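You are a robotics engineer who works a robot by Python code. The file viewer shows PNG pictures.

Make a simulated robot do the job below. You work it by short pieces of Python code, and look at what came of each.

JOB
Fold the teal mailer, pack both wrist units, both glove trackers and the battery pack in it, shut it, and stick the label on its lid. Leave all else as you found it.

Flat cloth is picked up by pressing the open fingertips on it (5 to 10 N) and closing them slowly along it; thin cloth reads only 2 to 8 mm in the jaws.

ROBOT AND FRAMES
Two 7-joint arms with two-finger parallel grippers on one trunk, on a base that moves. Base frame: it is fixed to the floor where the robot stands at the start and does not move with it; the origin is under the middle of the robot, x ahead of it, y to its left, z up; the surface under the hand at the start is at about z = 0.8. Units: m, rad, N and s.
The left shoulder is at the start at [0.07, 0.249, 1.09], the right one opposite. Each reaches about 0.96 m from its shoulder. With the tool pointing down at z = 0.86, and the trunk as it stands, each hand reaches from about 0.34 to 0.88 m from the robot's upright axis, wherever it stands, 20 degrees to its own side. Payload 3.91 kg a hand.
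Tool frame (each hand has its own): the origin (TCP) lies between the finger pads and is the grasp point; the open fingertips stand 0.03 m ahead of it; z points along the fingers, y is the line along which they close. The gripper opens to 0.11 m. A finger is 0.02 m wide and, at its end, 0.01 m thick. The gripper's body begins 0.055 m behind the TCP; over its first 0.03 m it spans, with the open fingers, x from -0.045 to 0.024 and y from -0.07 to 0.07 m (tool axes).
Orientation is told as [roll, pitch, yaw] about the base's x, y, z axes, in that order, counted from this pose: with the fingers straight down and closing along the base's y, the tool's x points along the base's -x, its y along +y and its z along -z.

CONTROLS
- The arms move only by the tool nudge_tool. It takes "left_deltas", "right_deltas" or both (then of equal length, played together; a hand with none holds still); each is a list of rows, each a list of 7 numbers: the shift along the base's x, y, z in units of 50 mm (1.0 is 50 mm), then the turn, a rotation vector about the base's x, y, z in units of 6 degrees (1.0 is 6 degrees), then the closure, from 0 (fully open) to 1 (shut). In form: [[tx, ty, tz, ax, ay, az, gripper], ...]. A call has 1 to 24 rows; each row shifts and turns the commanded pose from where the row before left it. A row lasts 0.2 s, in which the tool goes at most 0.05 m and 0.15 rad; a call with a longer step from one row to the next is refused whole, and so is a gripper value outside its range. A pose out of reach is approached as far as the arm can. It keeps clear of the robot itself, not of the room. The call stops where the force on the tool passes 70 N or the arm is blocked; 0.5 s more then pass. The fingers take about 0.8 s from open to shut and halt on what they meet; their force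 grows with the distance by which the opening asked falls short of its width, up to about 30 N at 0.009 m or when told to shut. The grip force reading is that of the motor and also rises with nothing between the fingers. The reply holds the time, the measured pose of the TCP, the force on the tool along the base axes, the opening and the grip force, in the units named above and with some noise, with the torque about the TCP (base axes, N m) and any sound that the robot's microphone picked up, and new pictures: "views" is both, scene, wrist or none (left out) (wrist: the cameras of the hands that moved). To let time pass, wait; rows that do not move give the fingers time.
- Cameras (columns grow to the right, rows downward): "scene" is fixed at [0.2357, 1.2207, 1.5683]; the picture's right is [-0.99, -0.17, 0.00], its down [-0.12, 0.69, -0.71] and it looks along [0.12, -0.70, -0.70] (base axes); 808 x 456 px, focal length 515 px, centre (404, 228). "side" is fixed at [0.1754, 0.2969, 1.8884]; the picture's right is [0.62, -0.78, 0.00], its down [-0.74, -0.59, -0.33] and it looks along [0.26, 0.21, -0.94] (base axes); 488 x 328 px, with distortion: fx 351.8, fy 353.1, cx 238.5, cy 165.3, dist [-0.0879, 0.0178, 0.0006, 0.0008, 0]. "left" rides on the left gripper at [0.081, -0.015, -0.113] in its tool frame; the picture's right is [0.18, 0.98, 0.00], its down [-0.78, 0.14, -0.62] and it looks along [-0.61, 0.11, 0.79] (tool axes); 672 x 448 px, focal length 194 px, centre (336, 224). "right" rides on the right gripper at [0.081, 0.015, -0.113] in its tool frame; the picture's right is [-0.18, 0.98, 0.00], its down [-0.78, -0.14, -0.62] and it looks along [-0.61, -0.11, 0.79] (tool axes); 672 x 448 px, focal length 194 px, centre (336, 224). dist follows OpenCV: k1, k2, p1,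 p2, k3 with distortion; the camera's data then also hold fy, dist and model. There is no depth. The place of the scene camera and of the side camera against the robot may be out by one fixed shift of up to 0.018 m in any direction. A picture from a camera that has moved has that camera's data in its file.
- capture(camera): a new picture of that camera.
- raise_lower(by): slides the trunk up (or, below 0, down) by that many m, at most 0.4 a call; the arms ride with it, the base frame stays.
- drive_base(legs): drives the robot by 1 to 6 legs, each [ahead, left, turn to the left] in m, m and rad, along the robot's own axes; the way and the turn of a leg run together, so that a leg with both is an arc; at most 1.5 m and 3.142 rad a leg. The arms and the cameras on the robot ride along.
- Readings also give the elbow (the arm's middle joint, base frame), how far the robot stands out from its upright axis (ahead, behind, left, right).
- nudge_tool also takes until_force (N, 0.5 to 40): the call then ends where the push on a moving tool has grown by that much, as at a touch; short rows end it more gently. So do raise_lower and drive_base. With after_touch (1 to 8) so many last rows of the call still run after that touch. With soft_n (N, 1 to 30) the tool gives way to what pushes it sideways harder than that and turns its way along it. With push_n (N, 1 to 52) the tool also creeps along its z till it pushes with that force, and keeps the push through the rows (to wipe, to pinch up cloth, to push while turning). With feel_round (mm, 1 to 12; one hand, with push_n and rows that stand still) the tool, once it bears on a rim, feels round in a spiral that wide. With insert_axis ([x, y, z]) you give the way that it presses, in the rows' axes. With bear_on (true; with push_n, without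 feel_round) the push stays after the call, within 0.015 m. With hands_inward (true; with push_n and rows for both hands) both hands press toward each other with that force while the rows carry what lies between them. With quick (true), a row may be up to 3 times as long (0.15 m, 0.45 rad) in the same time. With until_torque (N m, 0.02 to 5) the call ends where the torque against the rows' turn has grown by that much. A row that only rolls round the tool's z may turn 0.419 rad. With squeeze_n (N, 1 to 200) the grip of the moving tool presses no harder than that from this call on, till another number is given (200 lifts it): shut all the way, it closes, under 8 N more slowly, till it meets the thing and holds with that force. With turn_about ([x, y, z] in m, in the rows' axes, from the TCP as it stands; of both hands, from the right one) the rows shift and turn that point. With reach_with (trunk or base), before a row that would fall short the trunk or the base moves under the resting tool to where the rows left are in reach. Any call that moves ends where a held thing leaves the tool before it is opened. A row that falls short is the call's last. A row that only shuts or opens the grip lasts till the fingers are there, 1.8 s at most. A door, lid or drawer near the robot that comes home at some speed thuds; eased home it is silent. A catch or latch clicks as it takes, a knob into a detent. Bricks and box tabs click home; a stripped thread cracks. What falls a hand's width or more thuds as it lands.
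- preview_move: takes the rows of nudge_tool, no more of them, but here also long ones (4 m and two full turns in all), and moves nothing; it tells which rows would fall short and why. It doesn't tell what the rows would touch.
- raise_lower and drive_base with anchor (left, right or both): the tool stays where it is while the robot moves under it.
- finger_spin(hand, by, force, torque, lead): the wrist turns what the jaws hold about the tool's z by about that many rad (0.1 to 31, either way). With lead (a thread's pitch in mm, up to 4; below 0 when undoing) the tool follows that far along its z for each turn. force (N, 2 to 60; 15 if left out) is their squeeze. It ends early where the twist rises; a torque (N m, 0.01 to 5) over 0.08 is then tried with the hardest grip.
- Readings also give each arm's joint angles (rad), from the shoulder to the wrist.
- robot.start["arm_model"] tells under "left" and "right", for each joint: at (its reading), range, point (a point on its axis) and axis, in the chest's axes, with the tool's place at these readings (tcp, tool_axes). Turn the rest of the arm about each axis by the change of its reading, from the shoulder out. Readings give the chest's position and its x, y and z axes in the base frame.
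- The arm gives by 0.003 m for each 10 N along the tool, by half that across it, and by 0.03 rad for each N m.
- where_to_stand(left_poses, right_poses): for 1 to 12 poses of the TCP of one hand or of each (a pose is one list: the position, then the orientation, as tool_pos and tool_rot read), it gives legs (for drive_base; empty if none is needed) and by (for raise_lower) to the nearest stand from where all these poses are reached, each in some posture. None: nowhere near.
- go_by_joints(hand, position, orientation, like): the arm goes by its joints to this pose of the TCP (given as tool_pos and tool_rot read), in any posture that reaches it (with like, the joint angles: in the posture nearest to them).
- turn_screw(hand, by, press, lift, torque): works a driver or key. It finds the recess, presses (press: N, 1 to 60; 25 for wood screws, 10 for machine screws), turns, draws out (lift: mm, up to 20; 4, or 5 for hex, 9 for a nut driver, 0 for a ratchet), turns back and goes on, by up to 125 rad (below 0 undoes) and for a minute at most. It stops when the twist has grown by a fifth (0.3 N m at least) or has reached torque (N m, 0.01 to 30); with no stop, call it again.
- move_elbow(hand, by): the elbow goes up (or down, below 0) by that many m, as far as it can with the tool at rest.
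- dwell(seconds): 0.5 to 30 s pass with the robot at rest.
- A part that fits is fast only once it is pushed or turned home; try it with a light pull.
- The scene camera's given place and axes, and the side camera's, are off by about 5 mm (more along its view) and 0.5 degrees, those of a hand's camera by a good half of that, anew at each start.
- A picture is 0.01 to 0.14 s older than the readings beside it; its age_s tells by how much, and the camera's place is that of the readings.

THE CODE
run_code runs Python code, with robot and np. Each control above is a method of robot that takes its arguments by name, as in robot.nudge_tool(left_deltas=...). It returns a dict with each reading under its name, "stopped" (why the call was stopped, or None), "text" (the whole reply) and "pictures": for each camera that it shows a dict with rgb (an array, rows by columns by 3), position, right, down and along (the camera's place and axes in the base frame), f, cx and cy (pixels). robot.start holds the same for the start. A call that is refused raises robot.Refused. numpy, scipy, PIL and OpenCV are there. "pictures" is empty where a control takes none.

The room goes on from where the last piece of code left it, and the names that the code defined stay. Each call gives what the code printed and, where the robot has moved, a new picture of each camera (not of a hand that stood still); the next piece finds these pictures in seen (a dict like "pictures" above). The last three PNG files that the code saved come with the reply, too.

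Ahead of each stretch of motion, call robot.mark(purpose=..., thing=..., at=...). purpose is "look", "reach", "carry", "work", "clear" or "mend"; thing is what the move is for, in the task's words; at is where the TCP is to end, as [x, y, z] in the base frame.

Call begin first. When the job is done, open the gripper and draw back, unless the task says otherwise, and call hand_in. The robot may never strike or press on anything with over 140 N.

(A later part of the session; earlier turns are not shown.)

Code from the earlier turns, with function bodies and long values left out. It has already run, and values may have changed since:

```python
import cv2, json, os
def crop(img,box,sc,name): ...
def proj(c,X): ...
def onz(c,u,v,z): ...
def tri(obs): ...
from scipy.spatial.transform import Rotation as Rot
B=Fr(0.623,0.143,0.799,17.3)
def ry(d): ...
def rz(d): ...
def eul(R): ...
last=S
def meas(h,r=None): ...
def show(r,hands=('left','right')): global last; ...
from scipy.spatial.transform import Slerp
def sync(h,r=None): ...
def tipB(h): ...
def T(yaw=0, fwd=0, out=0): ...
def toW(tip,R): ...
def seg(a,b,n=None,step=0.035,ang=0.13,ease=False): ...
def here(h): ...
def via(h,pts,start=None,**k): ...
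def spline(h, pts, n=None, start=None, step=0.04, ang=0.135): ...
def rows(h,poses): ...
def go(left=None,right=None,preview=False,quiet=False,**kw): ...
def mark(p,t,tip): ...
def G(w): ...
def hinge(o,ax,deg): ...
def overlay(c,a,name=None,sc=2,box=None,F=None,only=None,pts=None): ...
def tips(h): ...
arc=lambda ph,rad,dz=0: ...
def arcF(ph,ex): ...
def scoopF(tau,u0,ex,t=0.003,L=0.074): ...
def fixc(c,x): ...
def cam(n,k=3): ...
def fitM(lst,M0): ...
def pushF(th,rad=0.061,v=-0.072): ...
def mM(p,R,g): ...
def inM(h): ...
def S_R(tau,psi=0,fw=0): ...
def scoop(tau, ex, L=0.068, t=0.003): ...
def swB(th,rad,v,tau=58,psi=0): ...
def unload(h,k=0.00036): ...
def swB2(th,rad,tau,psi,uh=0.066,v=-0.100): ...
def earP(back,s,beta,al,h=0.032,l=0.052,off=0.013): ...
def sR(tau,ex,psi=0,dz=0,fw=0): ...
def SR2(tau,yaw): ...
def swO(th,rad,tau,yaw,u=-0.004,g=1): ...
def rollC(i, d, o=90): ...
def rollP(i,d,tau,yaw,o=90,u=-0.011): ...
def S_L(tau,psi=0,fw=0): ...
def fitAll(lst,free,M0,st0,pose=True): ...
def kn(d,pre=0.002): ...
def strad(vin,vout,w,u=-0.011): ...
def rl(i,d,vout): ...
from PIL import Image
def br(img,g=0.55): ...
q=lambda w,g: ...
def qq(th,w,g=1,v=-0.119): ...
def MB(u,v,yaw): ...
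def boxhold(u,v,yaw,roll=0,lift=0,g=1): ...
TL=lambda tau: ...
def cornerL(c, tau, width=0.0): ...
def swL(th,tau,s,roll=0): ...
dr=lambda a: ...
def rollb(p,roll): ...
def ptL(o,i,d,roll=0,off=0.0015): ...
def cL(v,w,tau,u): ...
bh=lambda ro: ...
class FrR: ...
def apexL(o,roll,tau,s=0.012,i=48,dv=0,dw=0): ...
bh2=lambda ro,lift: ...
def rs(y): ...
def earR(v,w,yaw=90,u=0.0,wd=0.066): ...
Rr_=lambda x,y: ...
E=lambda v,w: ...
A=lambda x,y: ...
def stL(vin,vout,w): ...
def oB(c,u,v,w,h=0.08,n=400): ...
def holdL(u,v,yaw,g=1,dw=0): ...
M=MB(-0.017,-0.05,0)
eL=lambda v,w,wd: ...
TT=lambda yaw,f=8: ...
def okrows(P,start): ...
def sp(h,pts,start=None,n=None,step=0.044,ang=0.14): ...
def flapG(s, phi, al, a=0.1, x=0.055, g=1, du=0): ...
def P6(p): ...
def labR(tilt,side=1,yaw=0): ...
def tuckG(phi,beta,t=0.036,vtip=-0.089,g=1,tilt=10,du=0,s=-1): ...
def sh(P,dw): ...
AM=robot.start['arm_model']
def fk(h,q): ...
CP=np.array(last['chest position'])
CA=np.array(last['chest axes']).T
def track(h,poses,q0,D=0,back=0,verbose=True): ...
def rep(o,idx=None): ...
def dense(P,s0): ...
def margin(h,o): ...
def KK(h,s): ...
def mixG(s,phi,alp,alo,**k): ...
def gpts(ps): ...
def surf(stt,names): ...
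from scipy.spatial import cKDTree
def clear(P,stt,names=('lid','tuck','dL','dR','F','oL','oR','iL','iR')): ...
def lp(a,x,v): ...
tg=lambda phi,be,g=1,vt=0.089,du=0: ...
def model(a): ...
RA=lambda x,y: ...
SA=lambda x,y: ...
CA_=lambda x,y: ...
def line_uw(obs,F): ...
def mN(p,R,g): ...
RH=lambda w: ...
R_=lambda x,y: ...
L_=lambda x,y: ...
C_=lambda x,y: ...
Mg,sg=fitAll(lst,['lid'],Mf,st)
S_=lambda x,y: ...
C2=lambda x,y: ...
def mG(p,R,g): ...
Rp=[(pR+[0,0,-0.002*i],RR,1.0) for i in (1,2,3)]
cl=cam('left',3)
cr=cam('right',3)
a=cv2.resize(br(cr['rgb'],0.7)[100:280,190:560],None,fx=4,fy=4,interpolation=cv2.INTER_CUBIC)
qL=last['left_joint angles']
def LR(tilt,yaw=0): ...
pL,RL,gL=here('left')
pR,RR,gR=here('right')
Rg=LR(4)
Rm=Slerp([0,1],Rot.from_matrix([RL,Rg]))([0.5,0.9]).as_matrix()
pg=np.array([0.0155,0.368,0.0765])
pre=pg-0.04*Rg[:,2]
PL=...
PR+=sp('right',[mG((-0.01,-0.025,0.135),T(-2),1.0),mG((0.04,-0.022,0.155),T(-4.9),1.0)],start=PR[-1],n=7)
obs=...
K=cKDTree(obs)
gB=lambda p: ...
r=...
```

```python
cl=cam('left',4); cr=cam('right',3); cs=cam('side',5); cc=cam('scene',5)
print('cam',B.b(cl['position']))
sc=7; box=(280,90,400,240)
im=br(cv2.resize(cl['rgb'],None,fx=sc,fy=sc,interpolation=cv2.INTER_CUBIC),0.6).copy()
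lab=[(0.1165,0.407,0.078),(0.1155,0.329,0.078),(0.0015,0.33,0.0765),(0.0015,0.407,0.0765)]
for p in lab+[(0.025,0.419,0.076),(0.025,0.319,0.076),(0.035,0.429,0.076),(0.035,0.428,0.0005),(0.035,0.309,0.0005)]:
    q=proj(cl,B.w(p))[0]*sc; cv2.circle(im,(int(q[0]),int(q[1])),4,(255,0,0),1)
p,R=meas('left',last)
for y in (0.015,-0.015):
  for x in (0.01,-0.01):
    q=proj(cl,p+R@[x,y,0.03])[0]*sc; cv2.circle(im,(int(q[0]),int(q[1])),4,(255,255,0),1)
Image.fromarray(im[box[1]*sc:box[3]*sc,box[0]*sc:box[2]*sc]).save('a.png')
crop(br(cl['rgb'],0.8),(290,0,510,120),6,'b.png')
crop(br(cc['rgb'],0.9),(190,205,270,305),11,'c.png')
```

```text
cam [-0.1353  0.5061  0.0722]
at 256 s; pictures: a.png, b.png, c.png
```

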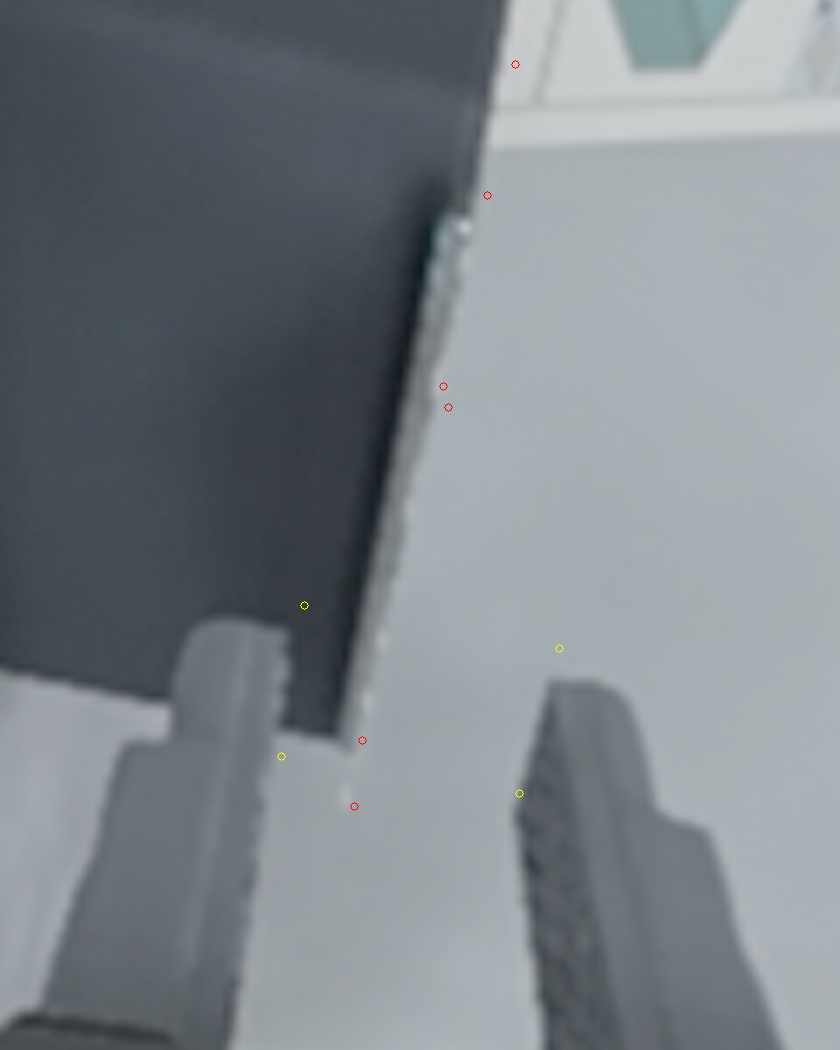

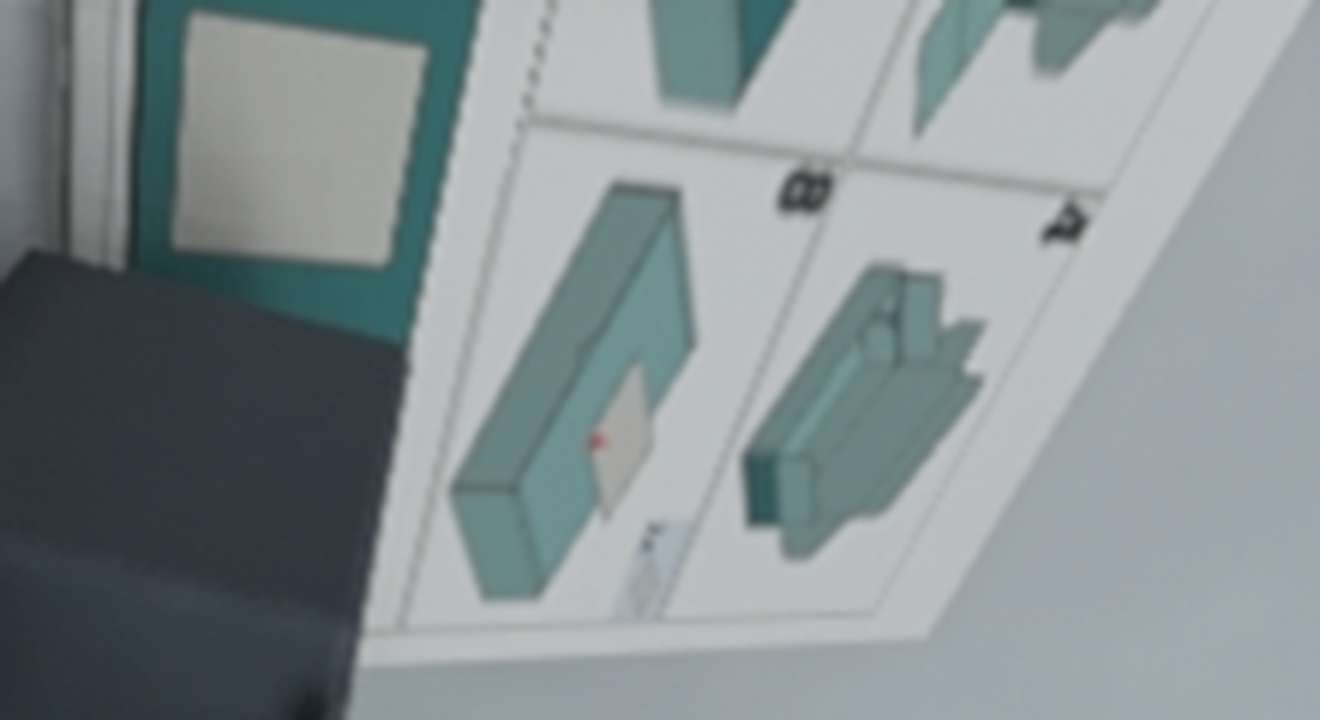

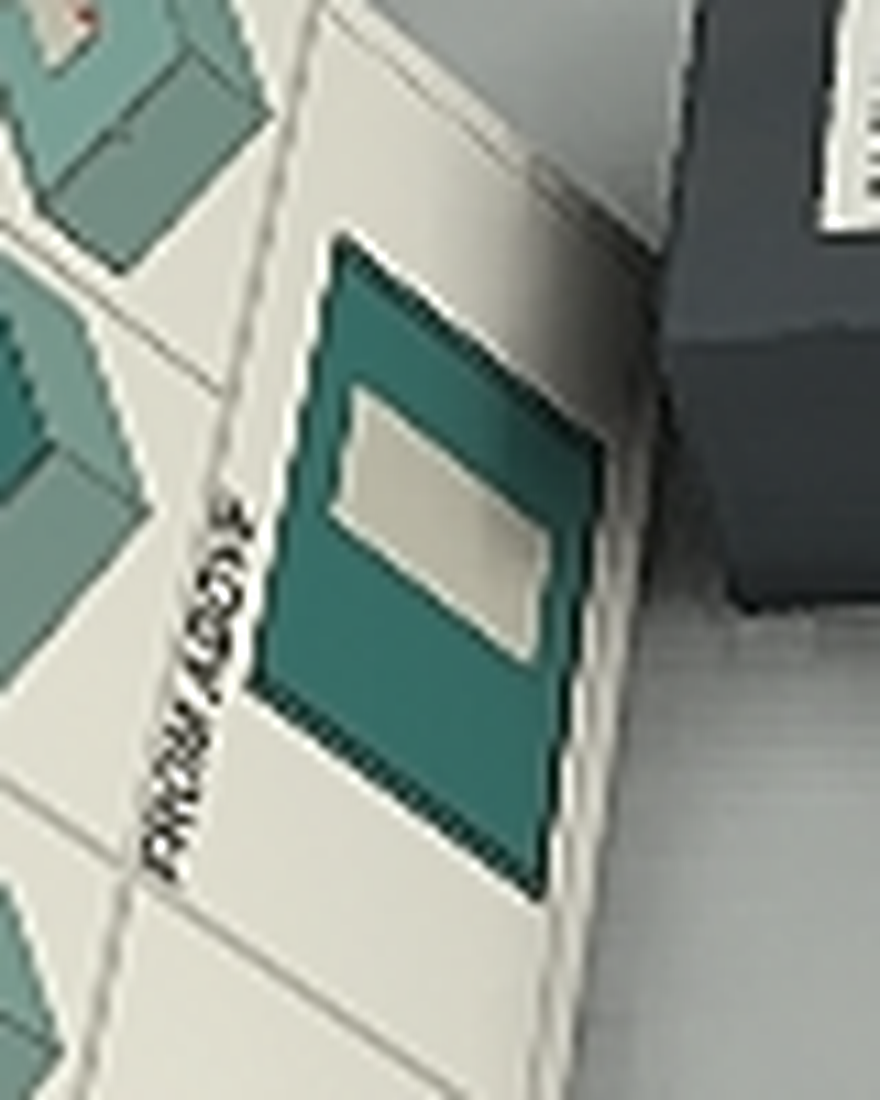

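```python
H=cv2.getPerspectiveTransform(np.float32([(338,230),(609,447),(543,905),(248,685)]),np.float32([(.082,-.1245),(-.082,-.1245),(-.082,.1245),(.082,.1245)]))
lc=cv2.perspectiveTransform(np.float32([[(357,383),(553,538),(531,668),(329,512)]]),H)[0]; print(lc.round(4),lc.mean(0))
pg=np.array([0.0175,0.367,0.0758])
PL=via('left',[(pg-0.012*Rg[:,2],Rg,G(.024),2),(pg,Rg,G(.016),2),(pg,Rg,1.0,1)])
mark('reach','label',pg); r=go(left=PL,views='both')
cl=cam('left',3); crop(br(cl['rgb'],0.6),(270,60,420,250),6,'a.png')
cc=cam('scene',4); crop(br(cc['rgb'],0.8),(240,170,400,270),8,'b.png')
```

```text
[[ 0.0574 -0.0553]
 [-0.0586 -0.0548]
 [-0.0574  0.0177]
 [ 0.0592  0.0175]] [ 0.0001 -0.0187]
t 257.8 stopped: None
  left tip [0.0181 0.37   0.0784] rpy [  86.2   -1.4 -110.3] F [-1.3 -0.7  3.4] T [ 0.05 -0.2   0.03] w 0.0006 30.0 q [ 1.14  1.23 -2.04  1.96 -1.26 -0.86  0.96]
  > left joints allow a turn about the tool's z of: [4.014, -2.094]
at 258 s; pictures: scene, left, side, a.png, b.png
```

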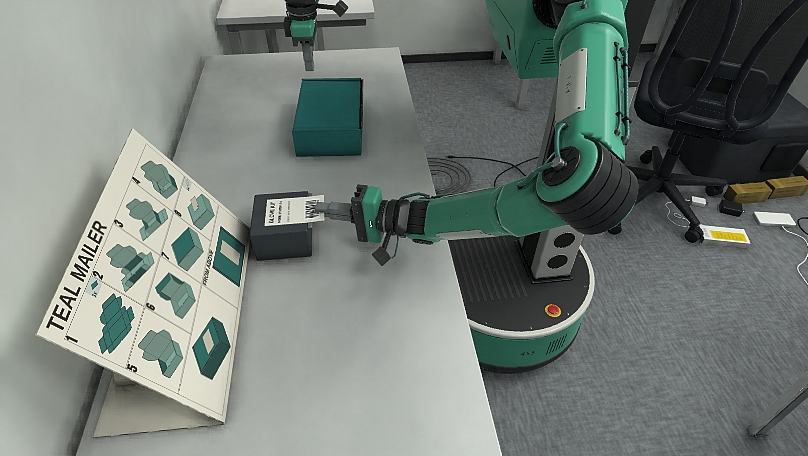

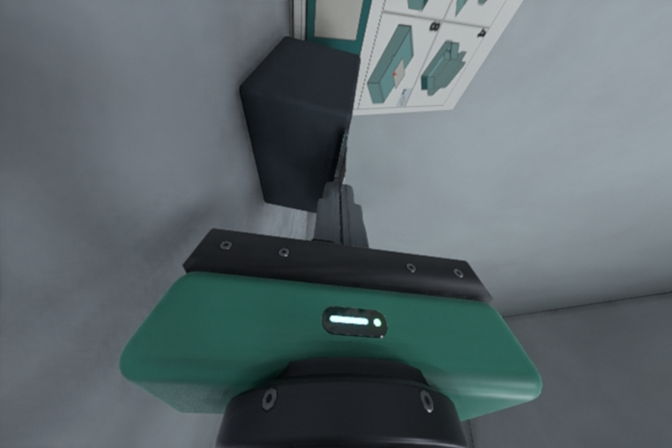

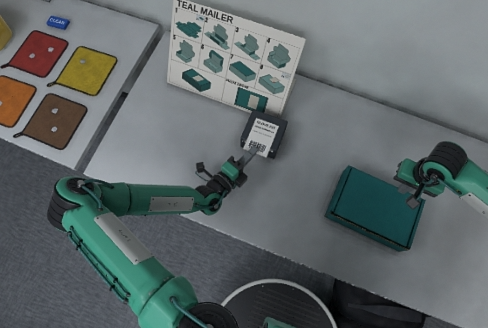

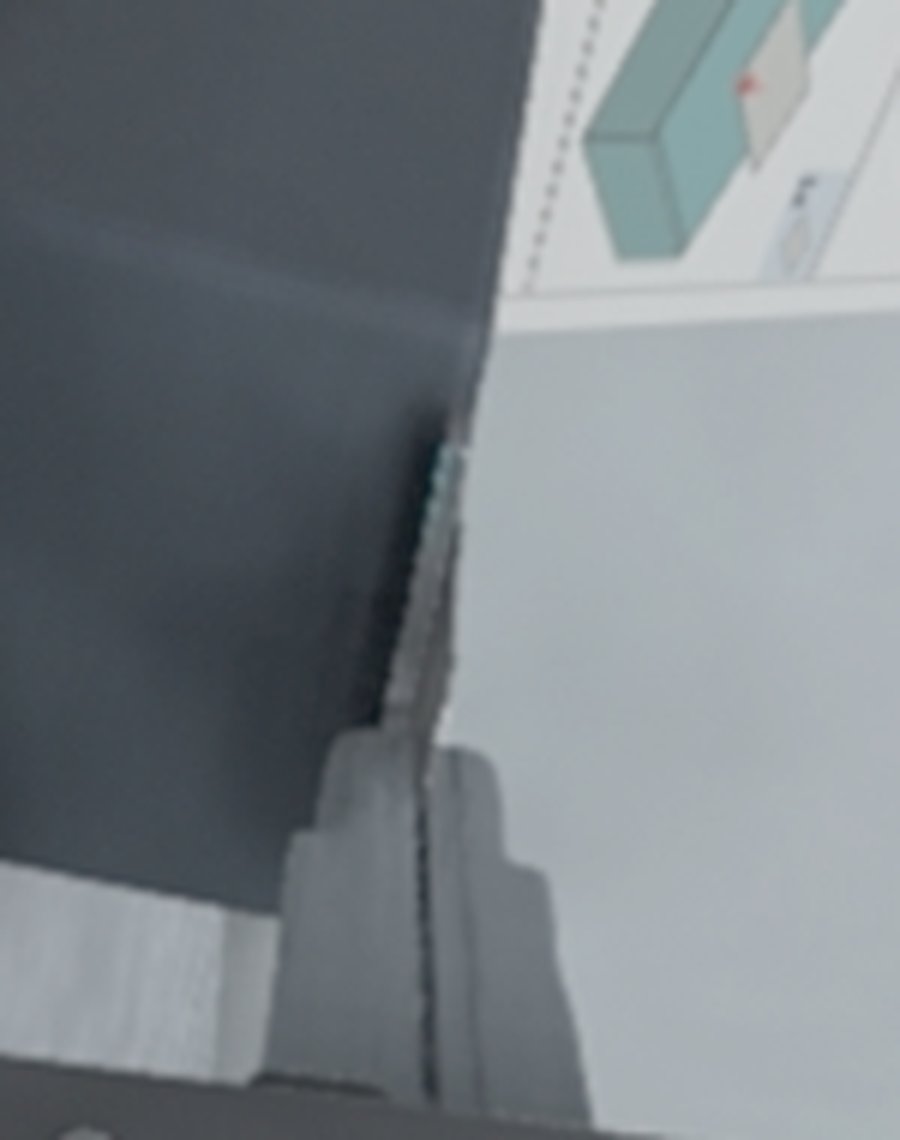

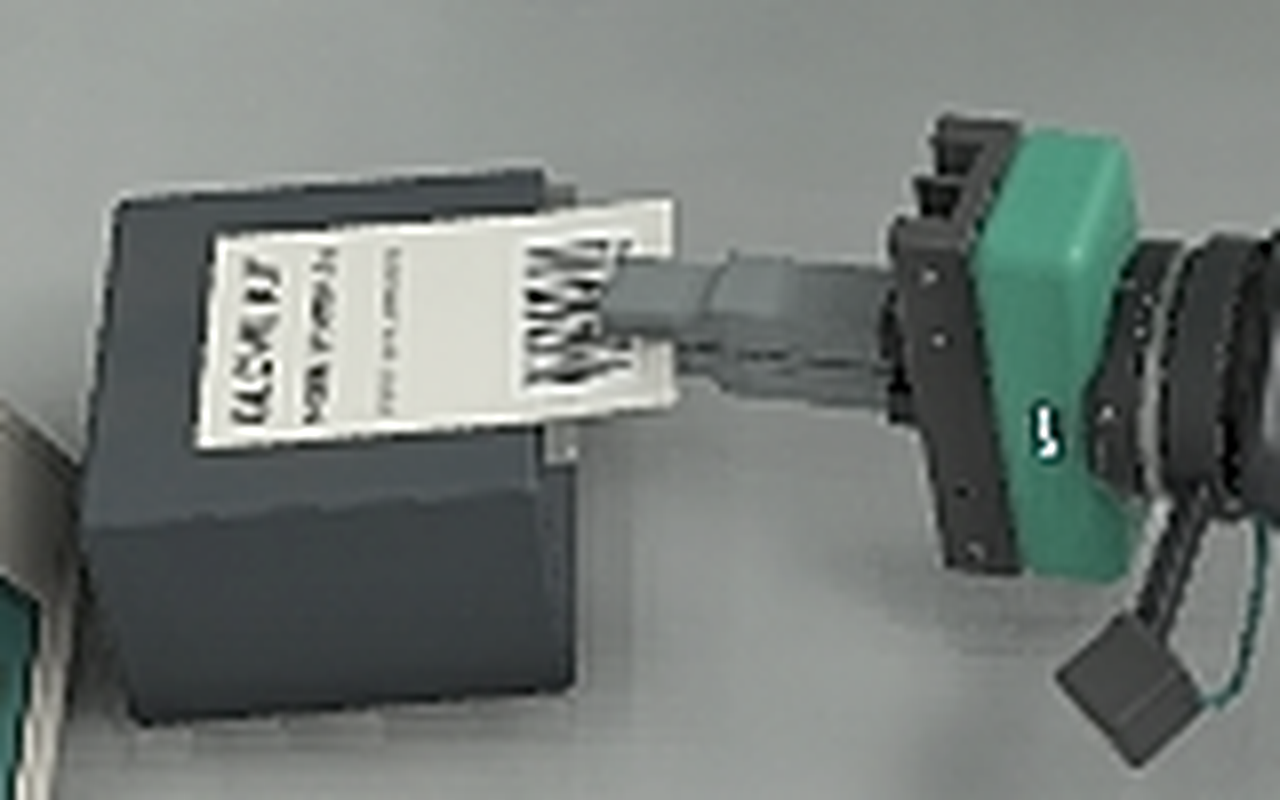

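```python
pL,RL,gL=here('left')
PL=[(pL+np.array(d),RL,1.0) for d in ((0,0,0.005),(-0.001,0,0.010),(-0.002,0,0.015),(-0.004,0,0.020),(-0.006,0,0.025),(-0.008,0,0.030))]
mark('carry','label',PL[-1][0]); r=go(left=PL,until_force=9,views='both')
cl=cam('left',3); crop(br(cl['rgb'],0.6),(230,20,420,250),5,'a.png')
cc=cam('scene',5); crop(br(cc['rgb'],0.8),(240,170,400,270),8,'b.png')
cs=cam('side',5); crop(br(cs['rgb'],0.9),(220,100,300,180),12,'c.png')
```

```text
t 260.3 stopped: None
  left tip [0.0093 0.3683 0.1064] rpy [  85.8   -1.6 -110.2] F [ 0.7  0.9 -1.4] T [0.   0.01 0.01] w 0.0006 30.0 q [ 1.23  1.29 -2.08  2.05 -1.21 -0.82  0.91]
  > left joints allow a turn about the tool's z of: [4.014, -2.094]
at 260 s; pictures: scene, left, side, a.png, b.png, c.png
```

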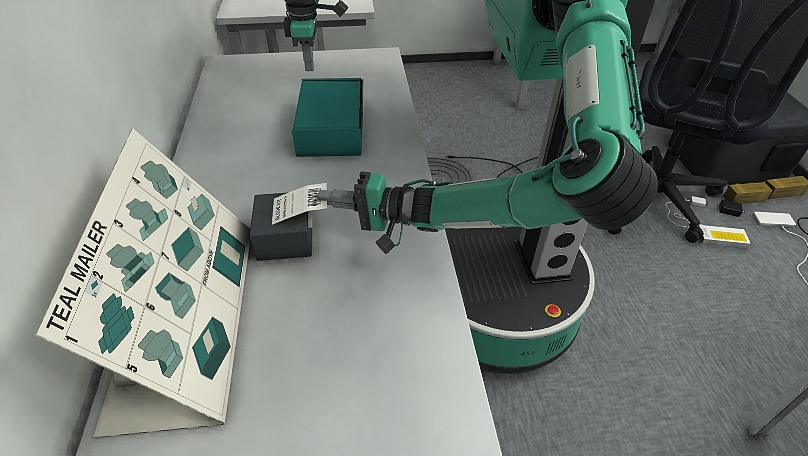

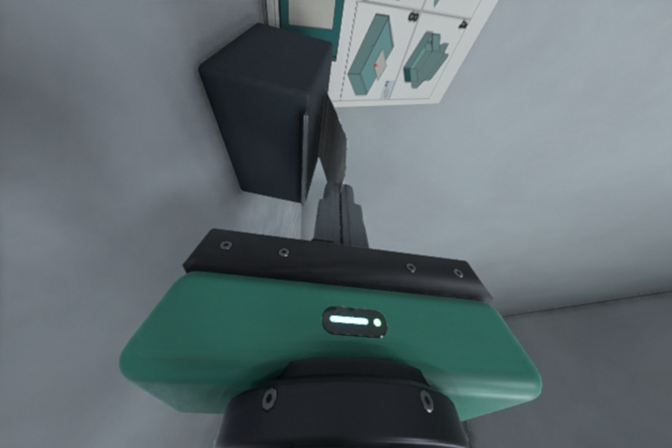

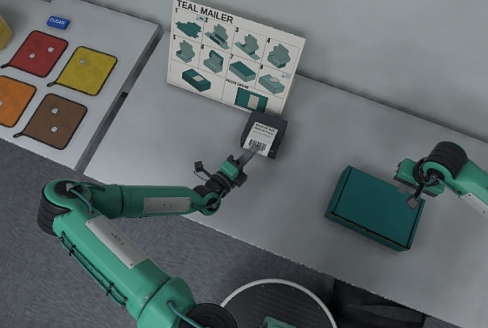

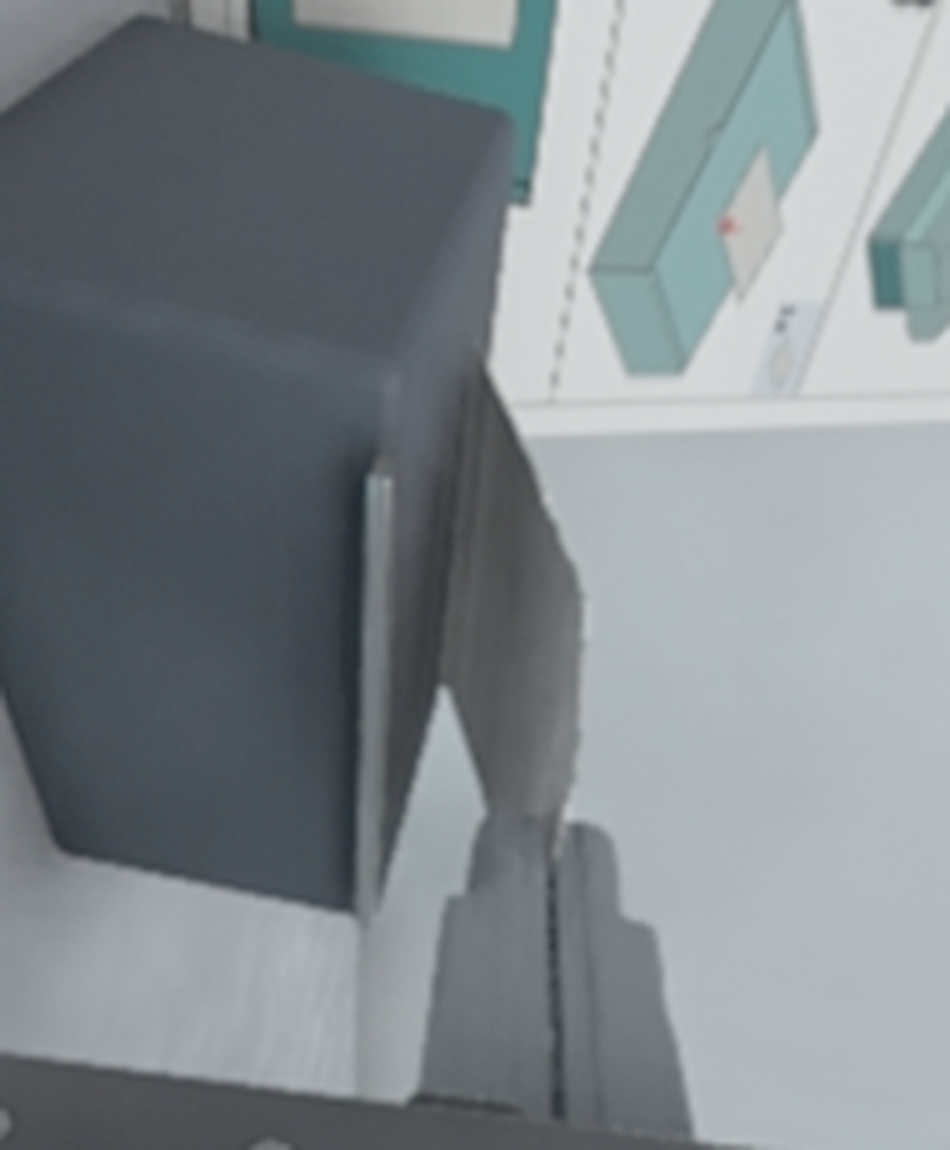

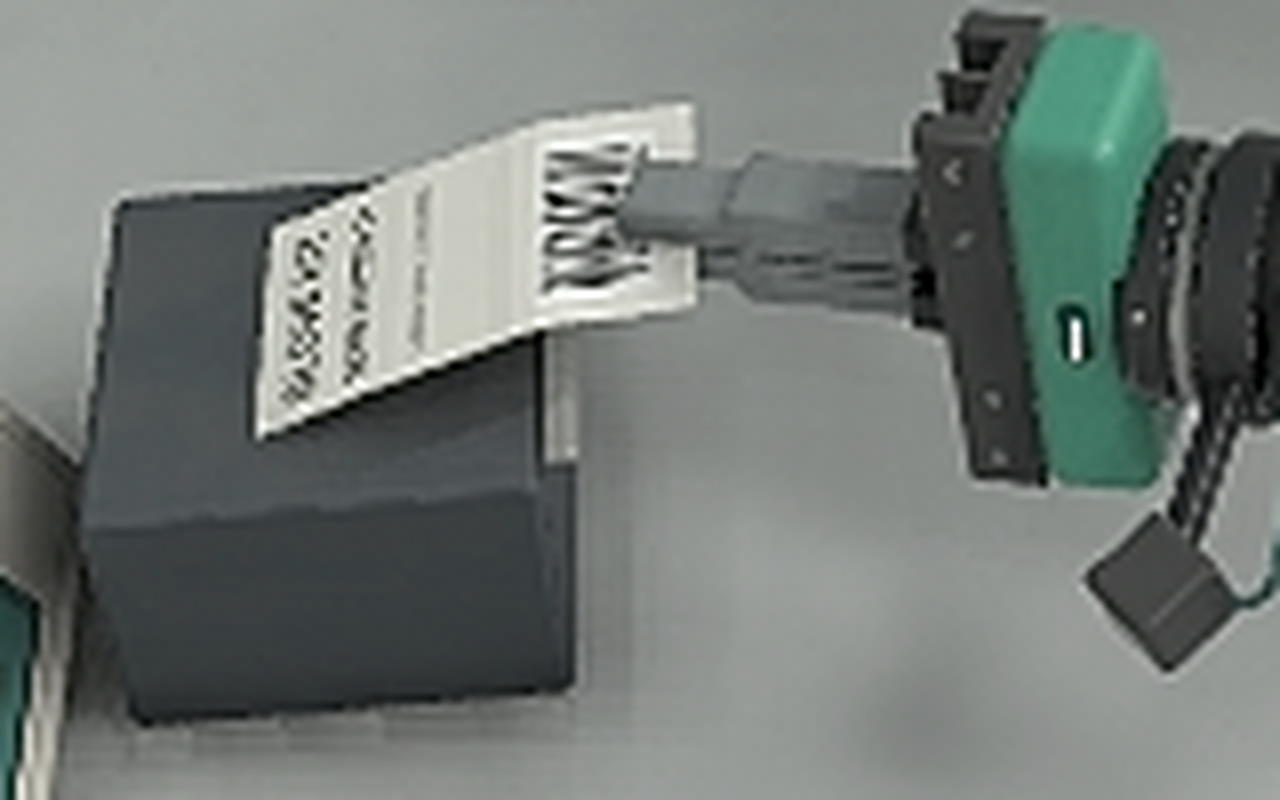

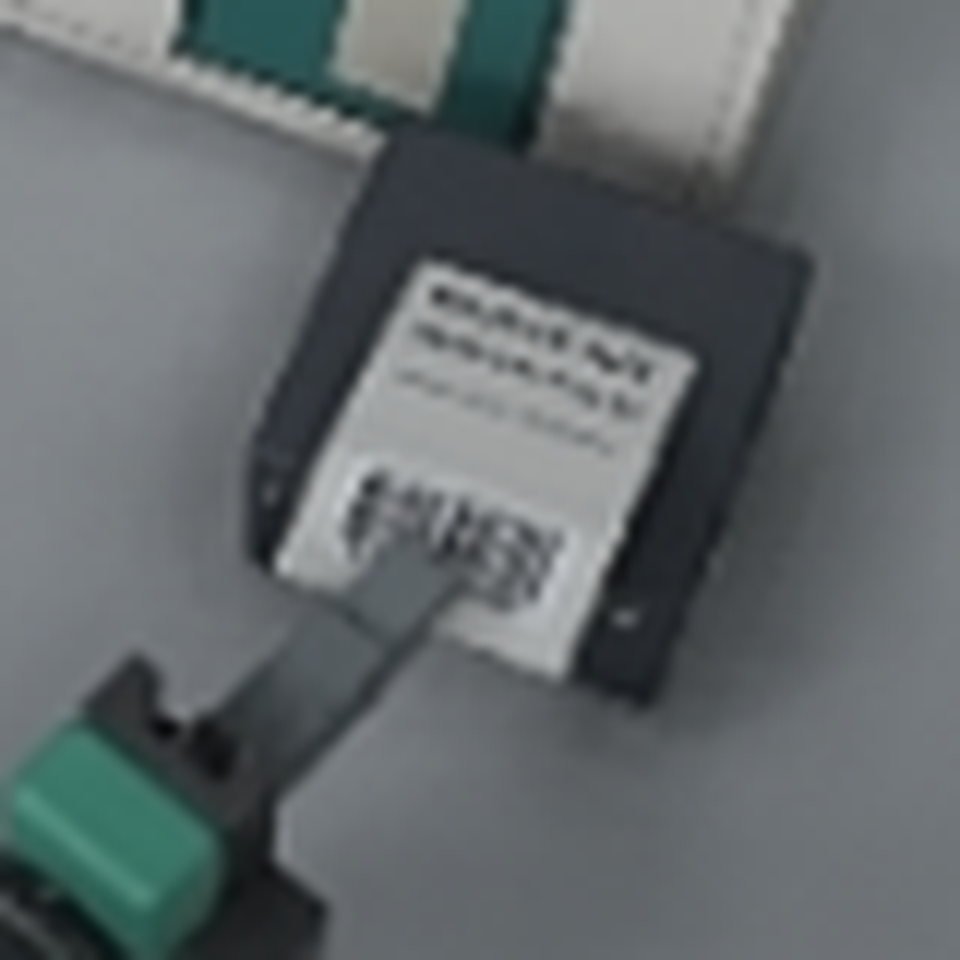

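```python
r=robot.dwell(seconds=0.5); show(r,('left',))
S_=lambda x,y:(cs,220+x/12,100+y/12); C2=lambda x,y:(cc,240+x/8,170+y/8)
for k,o in {'bL':(S_(418,258),C2(255,439)),'bR':(S_(699,357),C2(273,226)),'fR':(S_(562,682),C2(693,102)),'fL':(S_(272,573),C2(696,302))}.items():
    X,e=tri(o); print(k,B.b(X),e)
```

```text
t 260.8 stopped: None
  left tip [0.0093 0.3683 0.1065] rpy [  85.8   -1.6 -110.3] F [-0.6 -0.5 -0.3] T [-0.02 -0.02  0.02] w 0.0006 30.3 q [ 1.23  1.29 -2.08  2.05 -1.21 -0.82  0.91]
bL [0.1021 0.4066 0.0792] [array([ 0.1, -0.3]), array([0.5, 0.2])]
bR [0.102  0.3279 0.0792] [array([ 0.1, -0.1]), array([0.2, 0.1])]
fR [-0.0079  0.3284  0.1091] [array([ 0.2, -0.3]), array([0.5, 0.2])]
fL [-0.0074  0.4054  0.1104] [array([ 0.3, -0.4]), array([0.8, 0.2])]
at 261 s; pictures: scene, side
```

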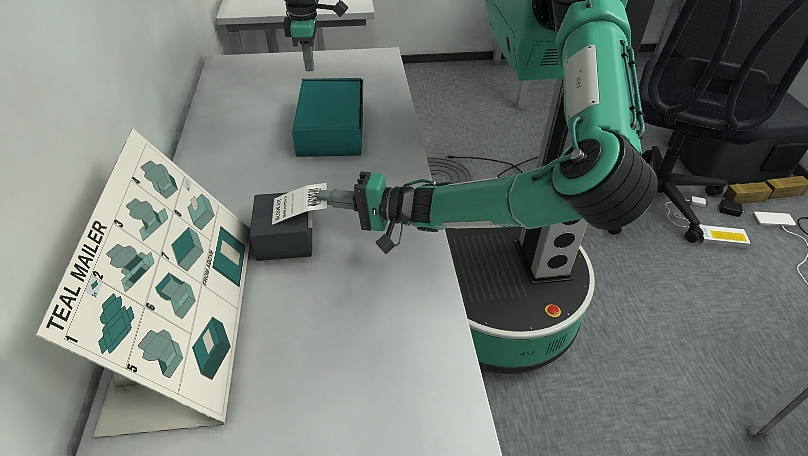

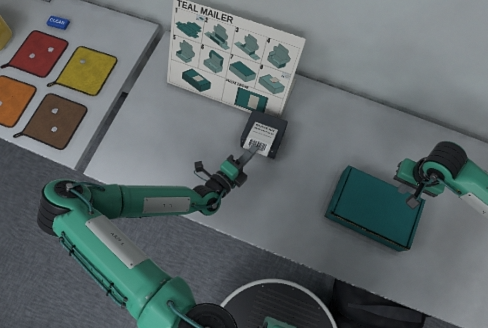

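```python
PL=sp('left',[(np.array([-0.005,0.35,0.135]),LR(4,-0.5),1.0),(np.array([-0.025,0.29,0.148]),LR(4,-2),1.0),(np.array([-0.04,0.19,0.145]),LR(4,-4),1.0)],n=7)
r=go(left=PL,preview=True)
if 'every row' in r['text']:
    mark('carry','label',B.b(Mg.w((-0.041,-0.0187,0.092)))); r=go(left=PL,views='both')
cl=cam('left',3); cr=cam('right',3)
cc=cam('scene',5); crop(br(cc['rgb'],0.8),(270,60,400,200),8,'b.png')
cs=cam('side',5); crop(br(cs['rgb'],0.9),(260,130,440,260),7,'c.png')
crop(br(cl['rgb'],0.6),(200,20,450,250),5,'a.png')
```

```text
7 rows; every row is in reach
t 262.8 stopped: None
  left tip [-0.0416  0.1912  0.1464] rpy [  86.1   -1.8 -114.4] F [-1.1  0.6  0.9] T [-0.01 -0.01  0.  ] w 0.0006 29.4 q [ 1.18  0.98 -2.05  2.31 -0.86 -1.11  0.43]
  > left joints allow a turn about the tool's z of: [3.665, -2.793]
at 263 s; pictures: scene, left, side, b.png, c.png, a.png
```

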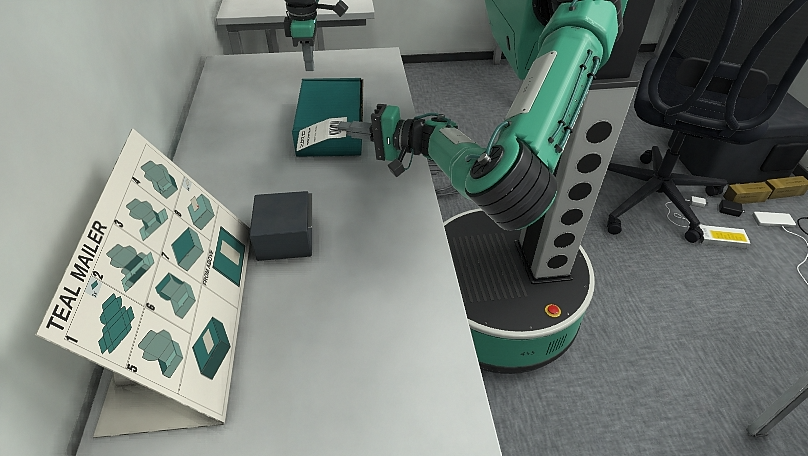

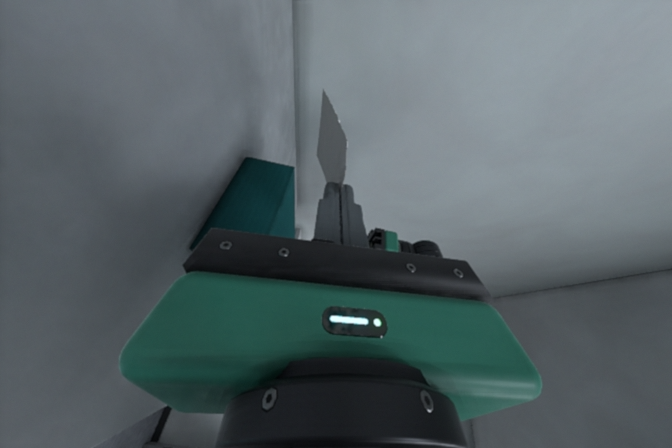

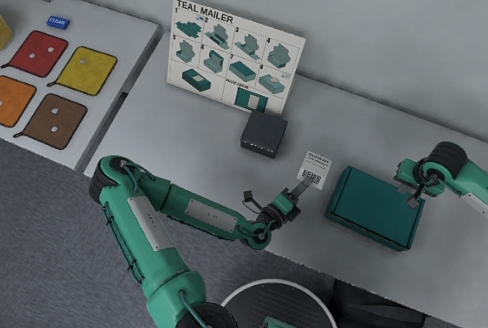

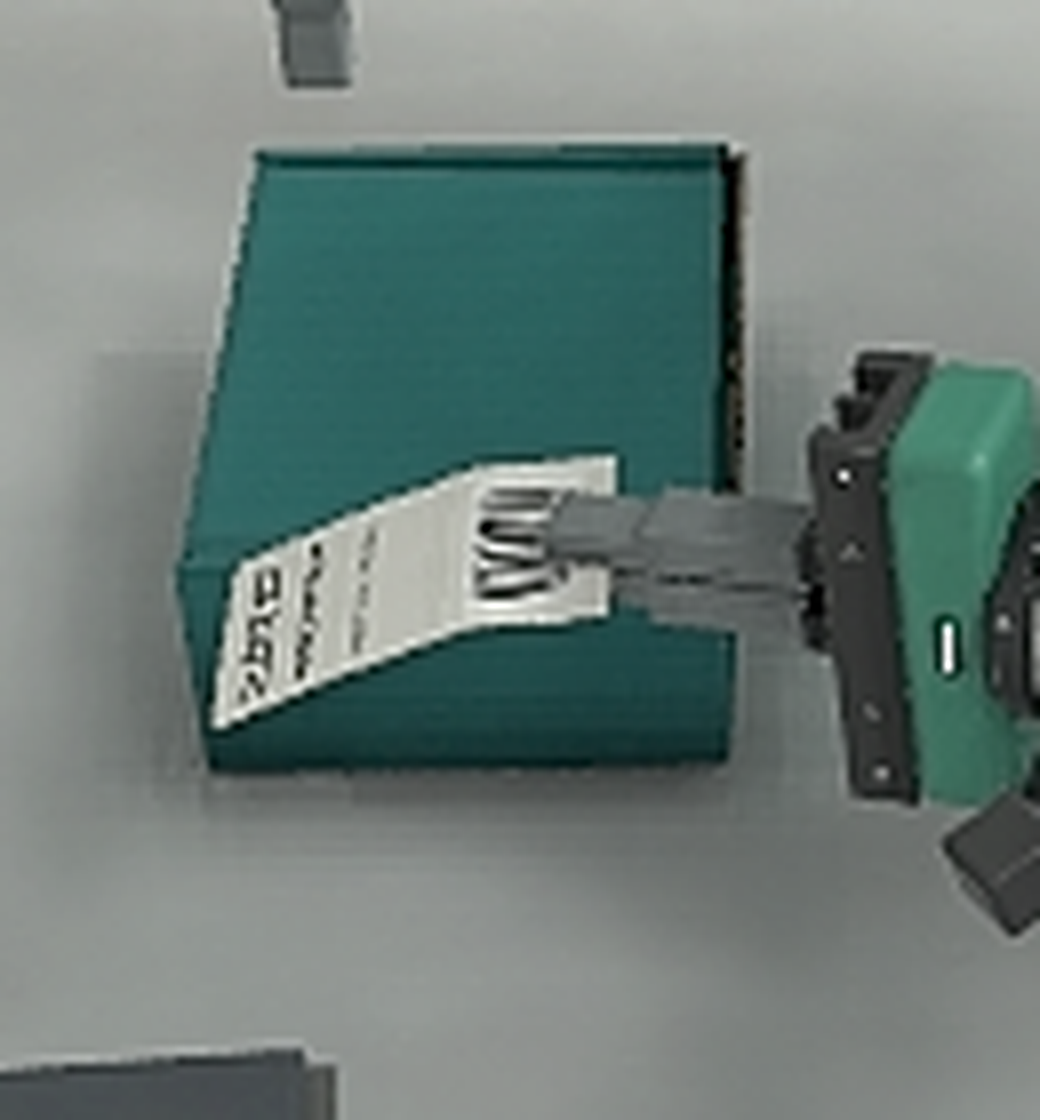

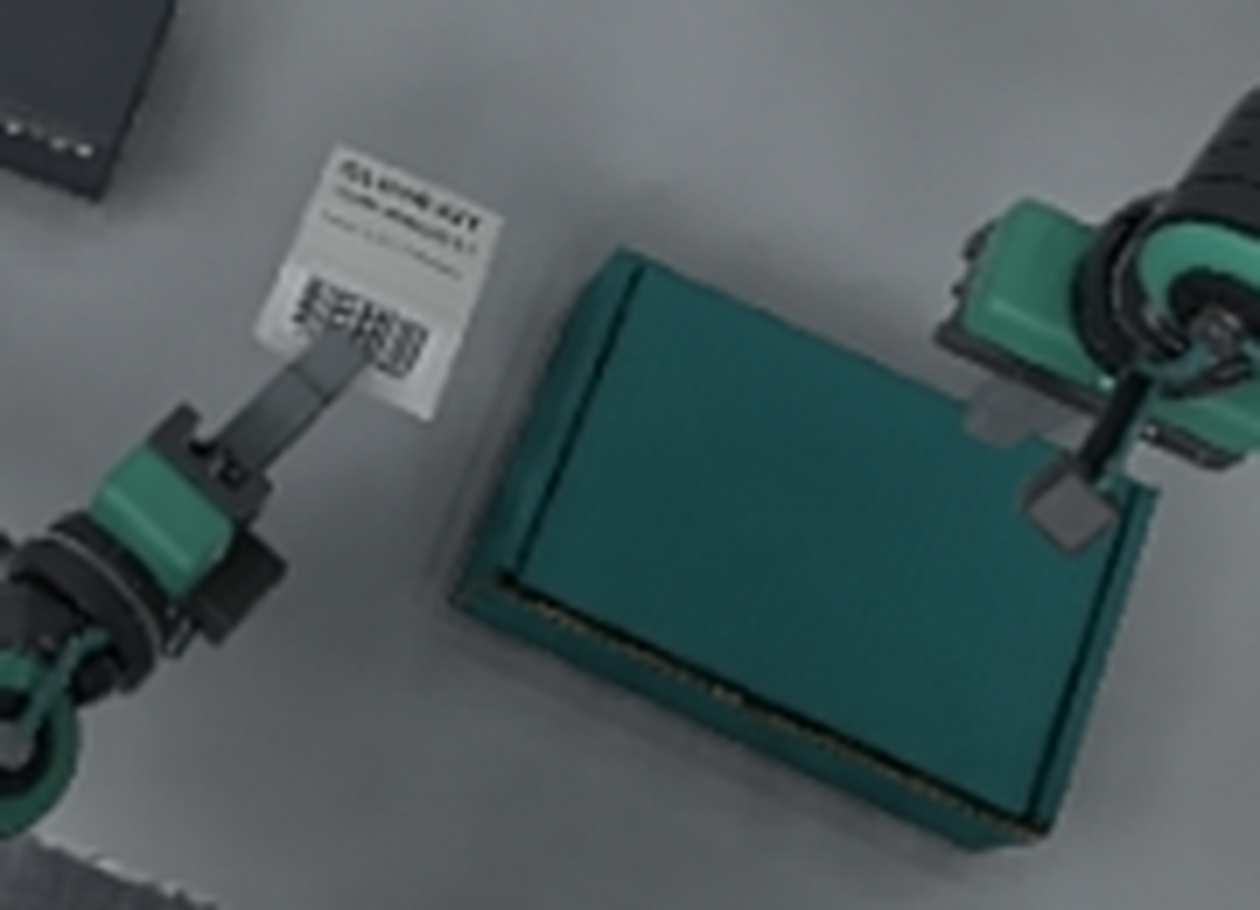

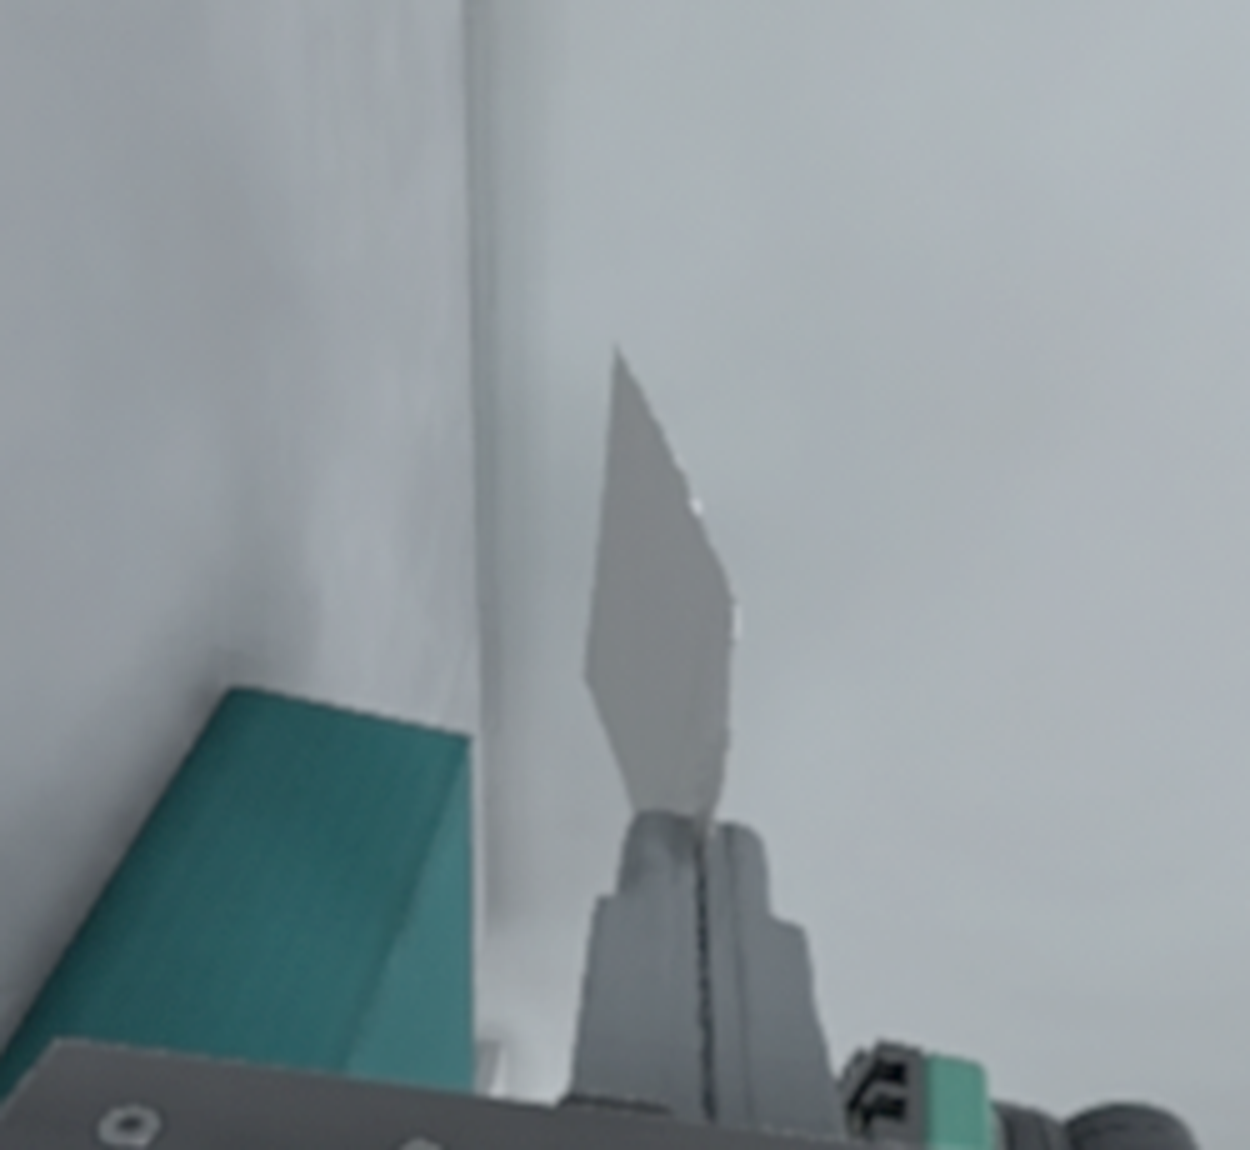

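```python
S_=lambda x,y:(cs,260+x/7,130+y/7); C2=lambda x,y:(cc,270+x/8,60+y/8)
X_={}
for k,o in {'bL':(S_(337,143),C2(213,729)),'bR':(S_(506,213),C2(238,563)),'fR':(S_(431,420),C2(616,455)),'fL':(S_(254,337),C2(610,614)),'hL':(S_(284,264),C2(472,627)),'hR':(S_(462,338),C2(483,465)),
 'box bL':(S_(618,247),C2(176,570)),'box bR':(S_(1160,492),C2(258,150)),'box fR':(S_(1050,828),C2(727,143))}.items():
    X,e=tri(o); X_[k]=X; print(k,B.b(X),Mg.b(X),e)
print('fL box',Mg.b(onz(cs,*S_(497,570)[1:],0.7995+0.079)))
p,R=meas('left',last); tip=p+0.03*R[:,2]; print('tip',Mg.b(tip))
overlay(cr,{**sg,'lid':91},'a.png',2,(150,0,672,260),F=Mg,only=('lid','F','oL','oR'));
overlay(cs,{**sg,'lid':91},'b.png',7,(310,150,450,265),F=Mg,only=('lid','F','oL','oR'));
```

```text
bL [0.0537 0.2205 0.115 ] [0.0502 0.2566 0.1145] [array([ 0., -0.]), array([0.1, 0. ])]
bR [0.0484 0.1443 0.117 ] [0.0514 0.1803 0.1165] [array([-0.1,  0.2]), array([-0.2, -0.1])]
fR [-0.06    0.1514  0.1481] [-0.0572  0.1782  0.1476] [array([-0.,  0.]), array([-0., -0.])]
fL [-0.054   0.2281  0.1484] [-0.0577  0.2551  0.1479] [array([-0.1,  0.2]), array([-0.2, -0.1])]
hL [-0.0183  0.2261  0.1456] [-0.022   0.2562  0.1451] [array([ 0. , -0.1]), array([0.1, 0. ])]
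hR [-0.0229  0.1497  0.1468] [-0.02    0.1796  0.1463] [array([-0.1,  0.2]), array([-0.2, -0.1])]
box bL [0.0709 0.088  0.078 ] [0.0786 0.1261 0.0775] [array([ 0.2, -0.3]), array([0.4, 0.2])]
box bR [ 0.05   -0.1636  0.0782] [ 0.0791 -0.1264  0.0777] [array([-0.1,  0. ]), array([-0., -0.])]
box fR [-0.108  -0.1489  0.0789] [-0.0796 -0.1251  0.0784] [array([-0.2,  0.3]), array([-0.3, -0.1])]
fL box [-0.0802  0.1219  0.079 ]
tip [-0.0423  0.2194  0.1459]
at 263 s; pictures: a.png, b.png
```

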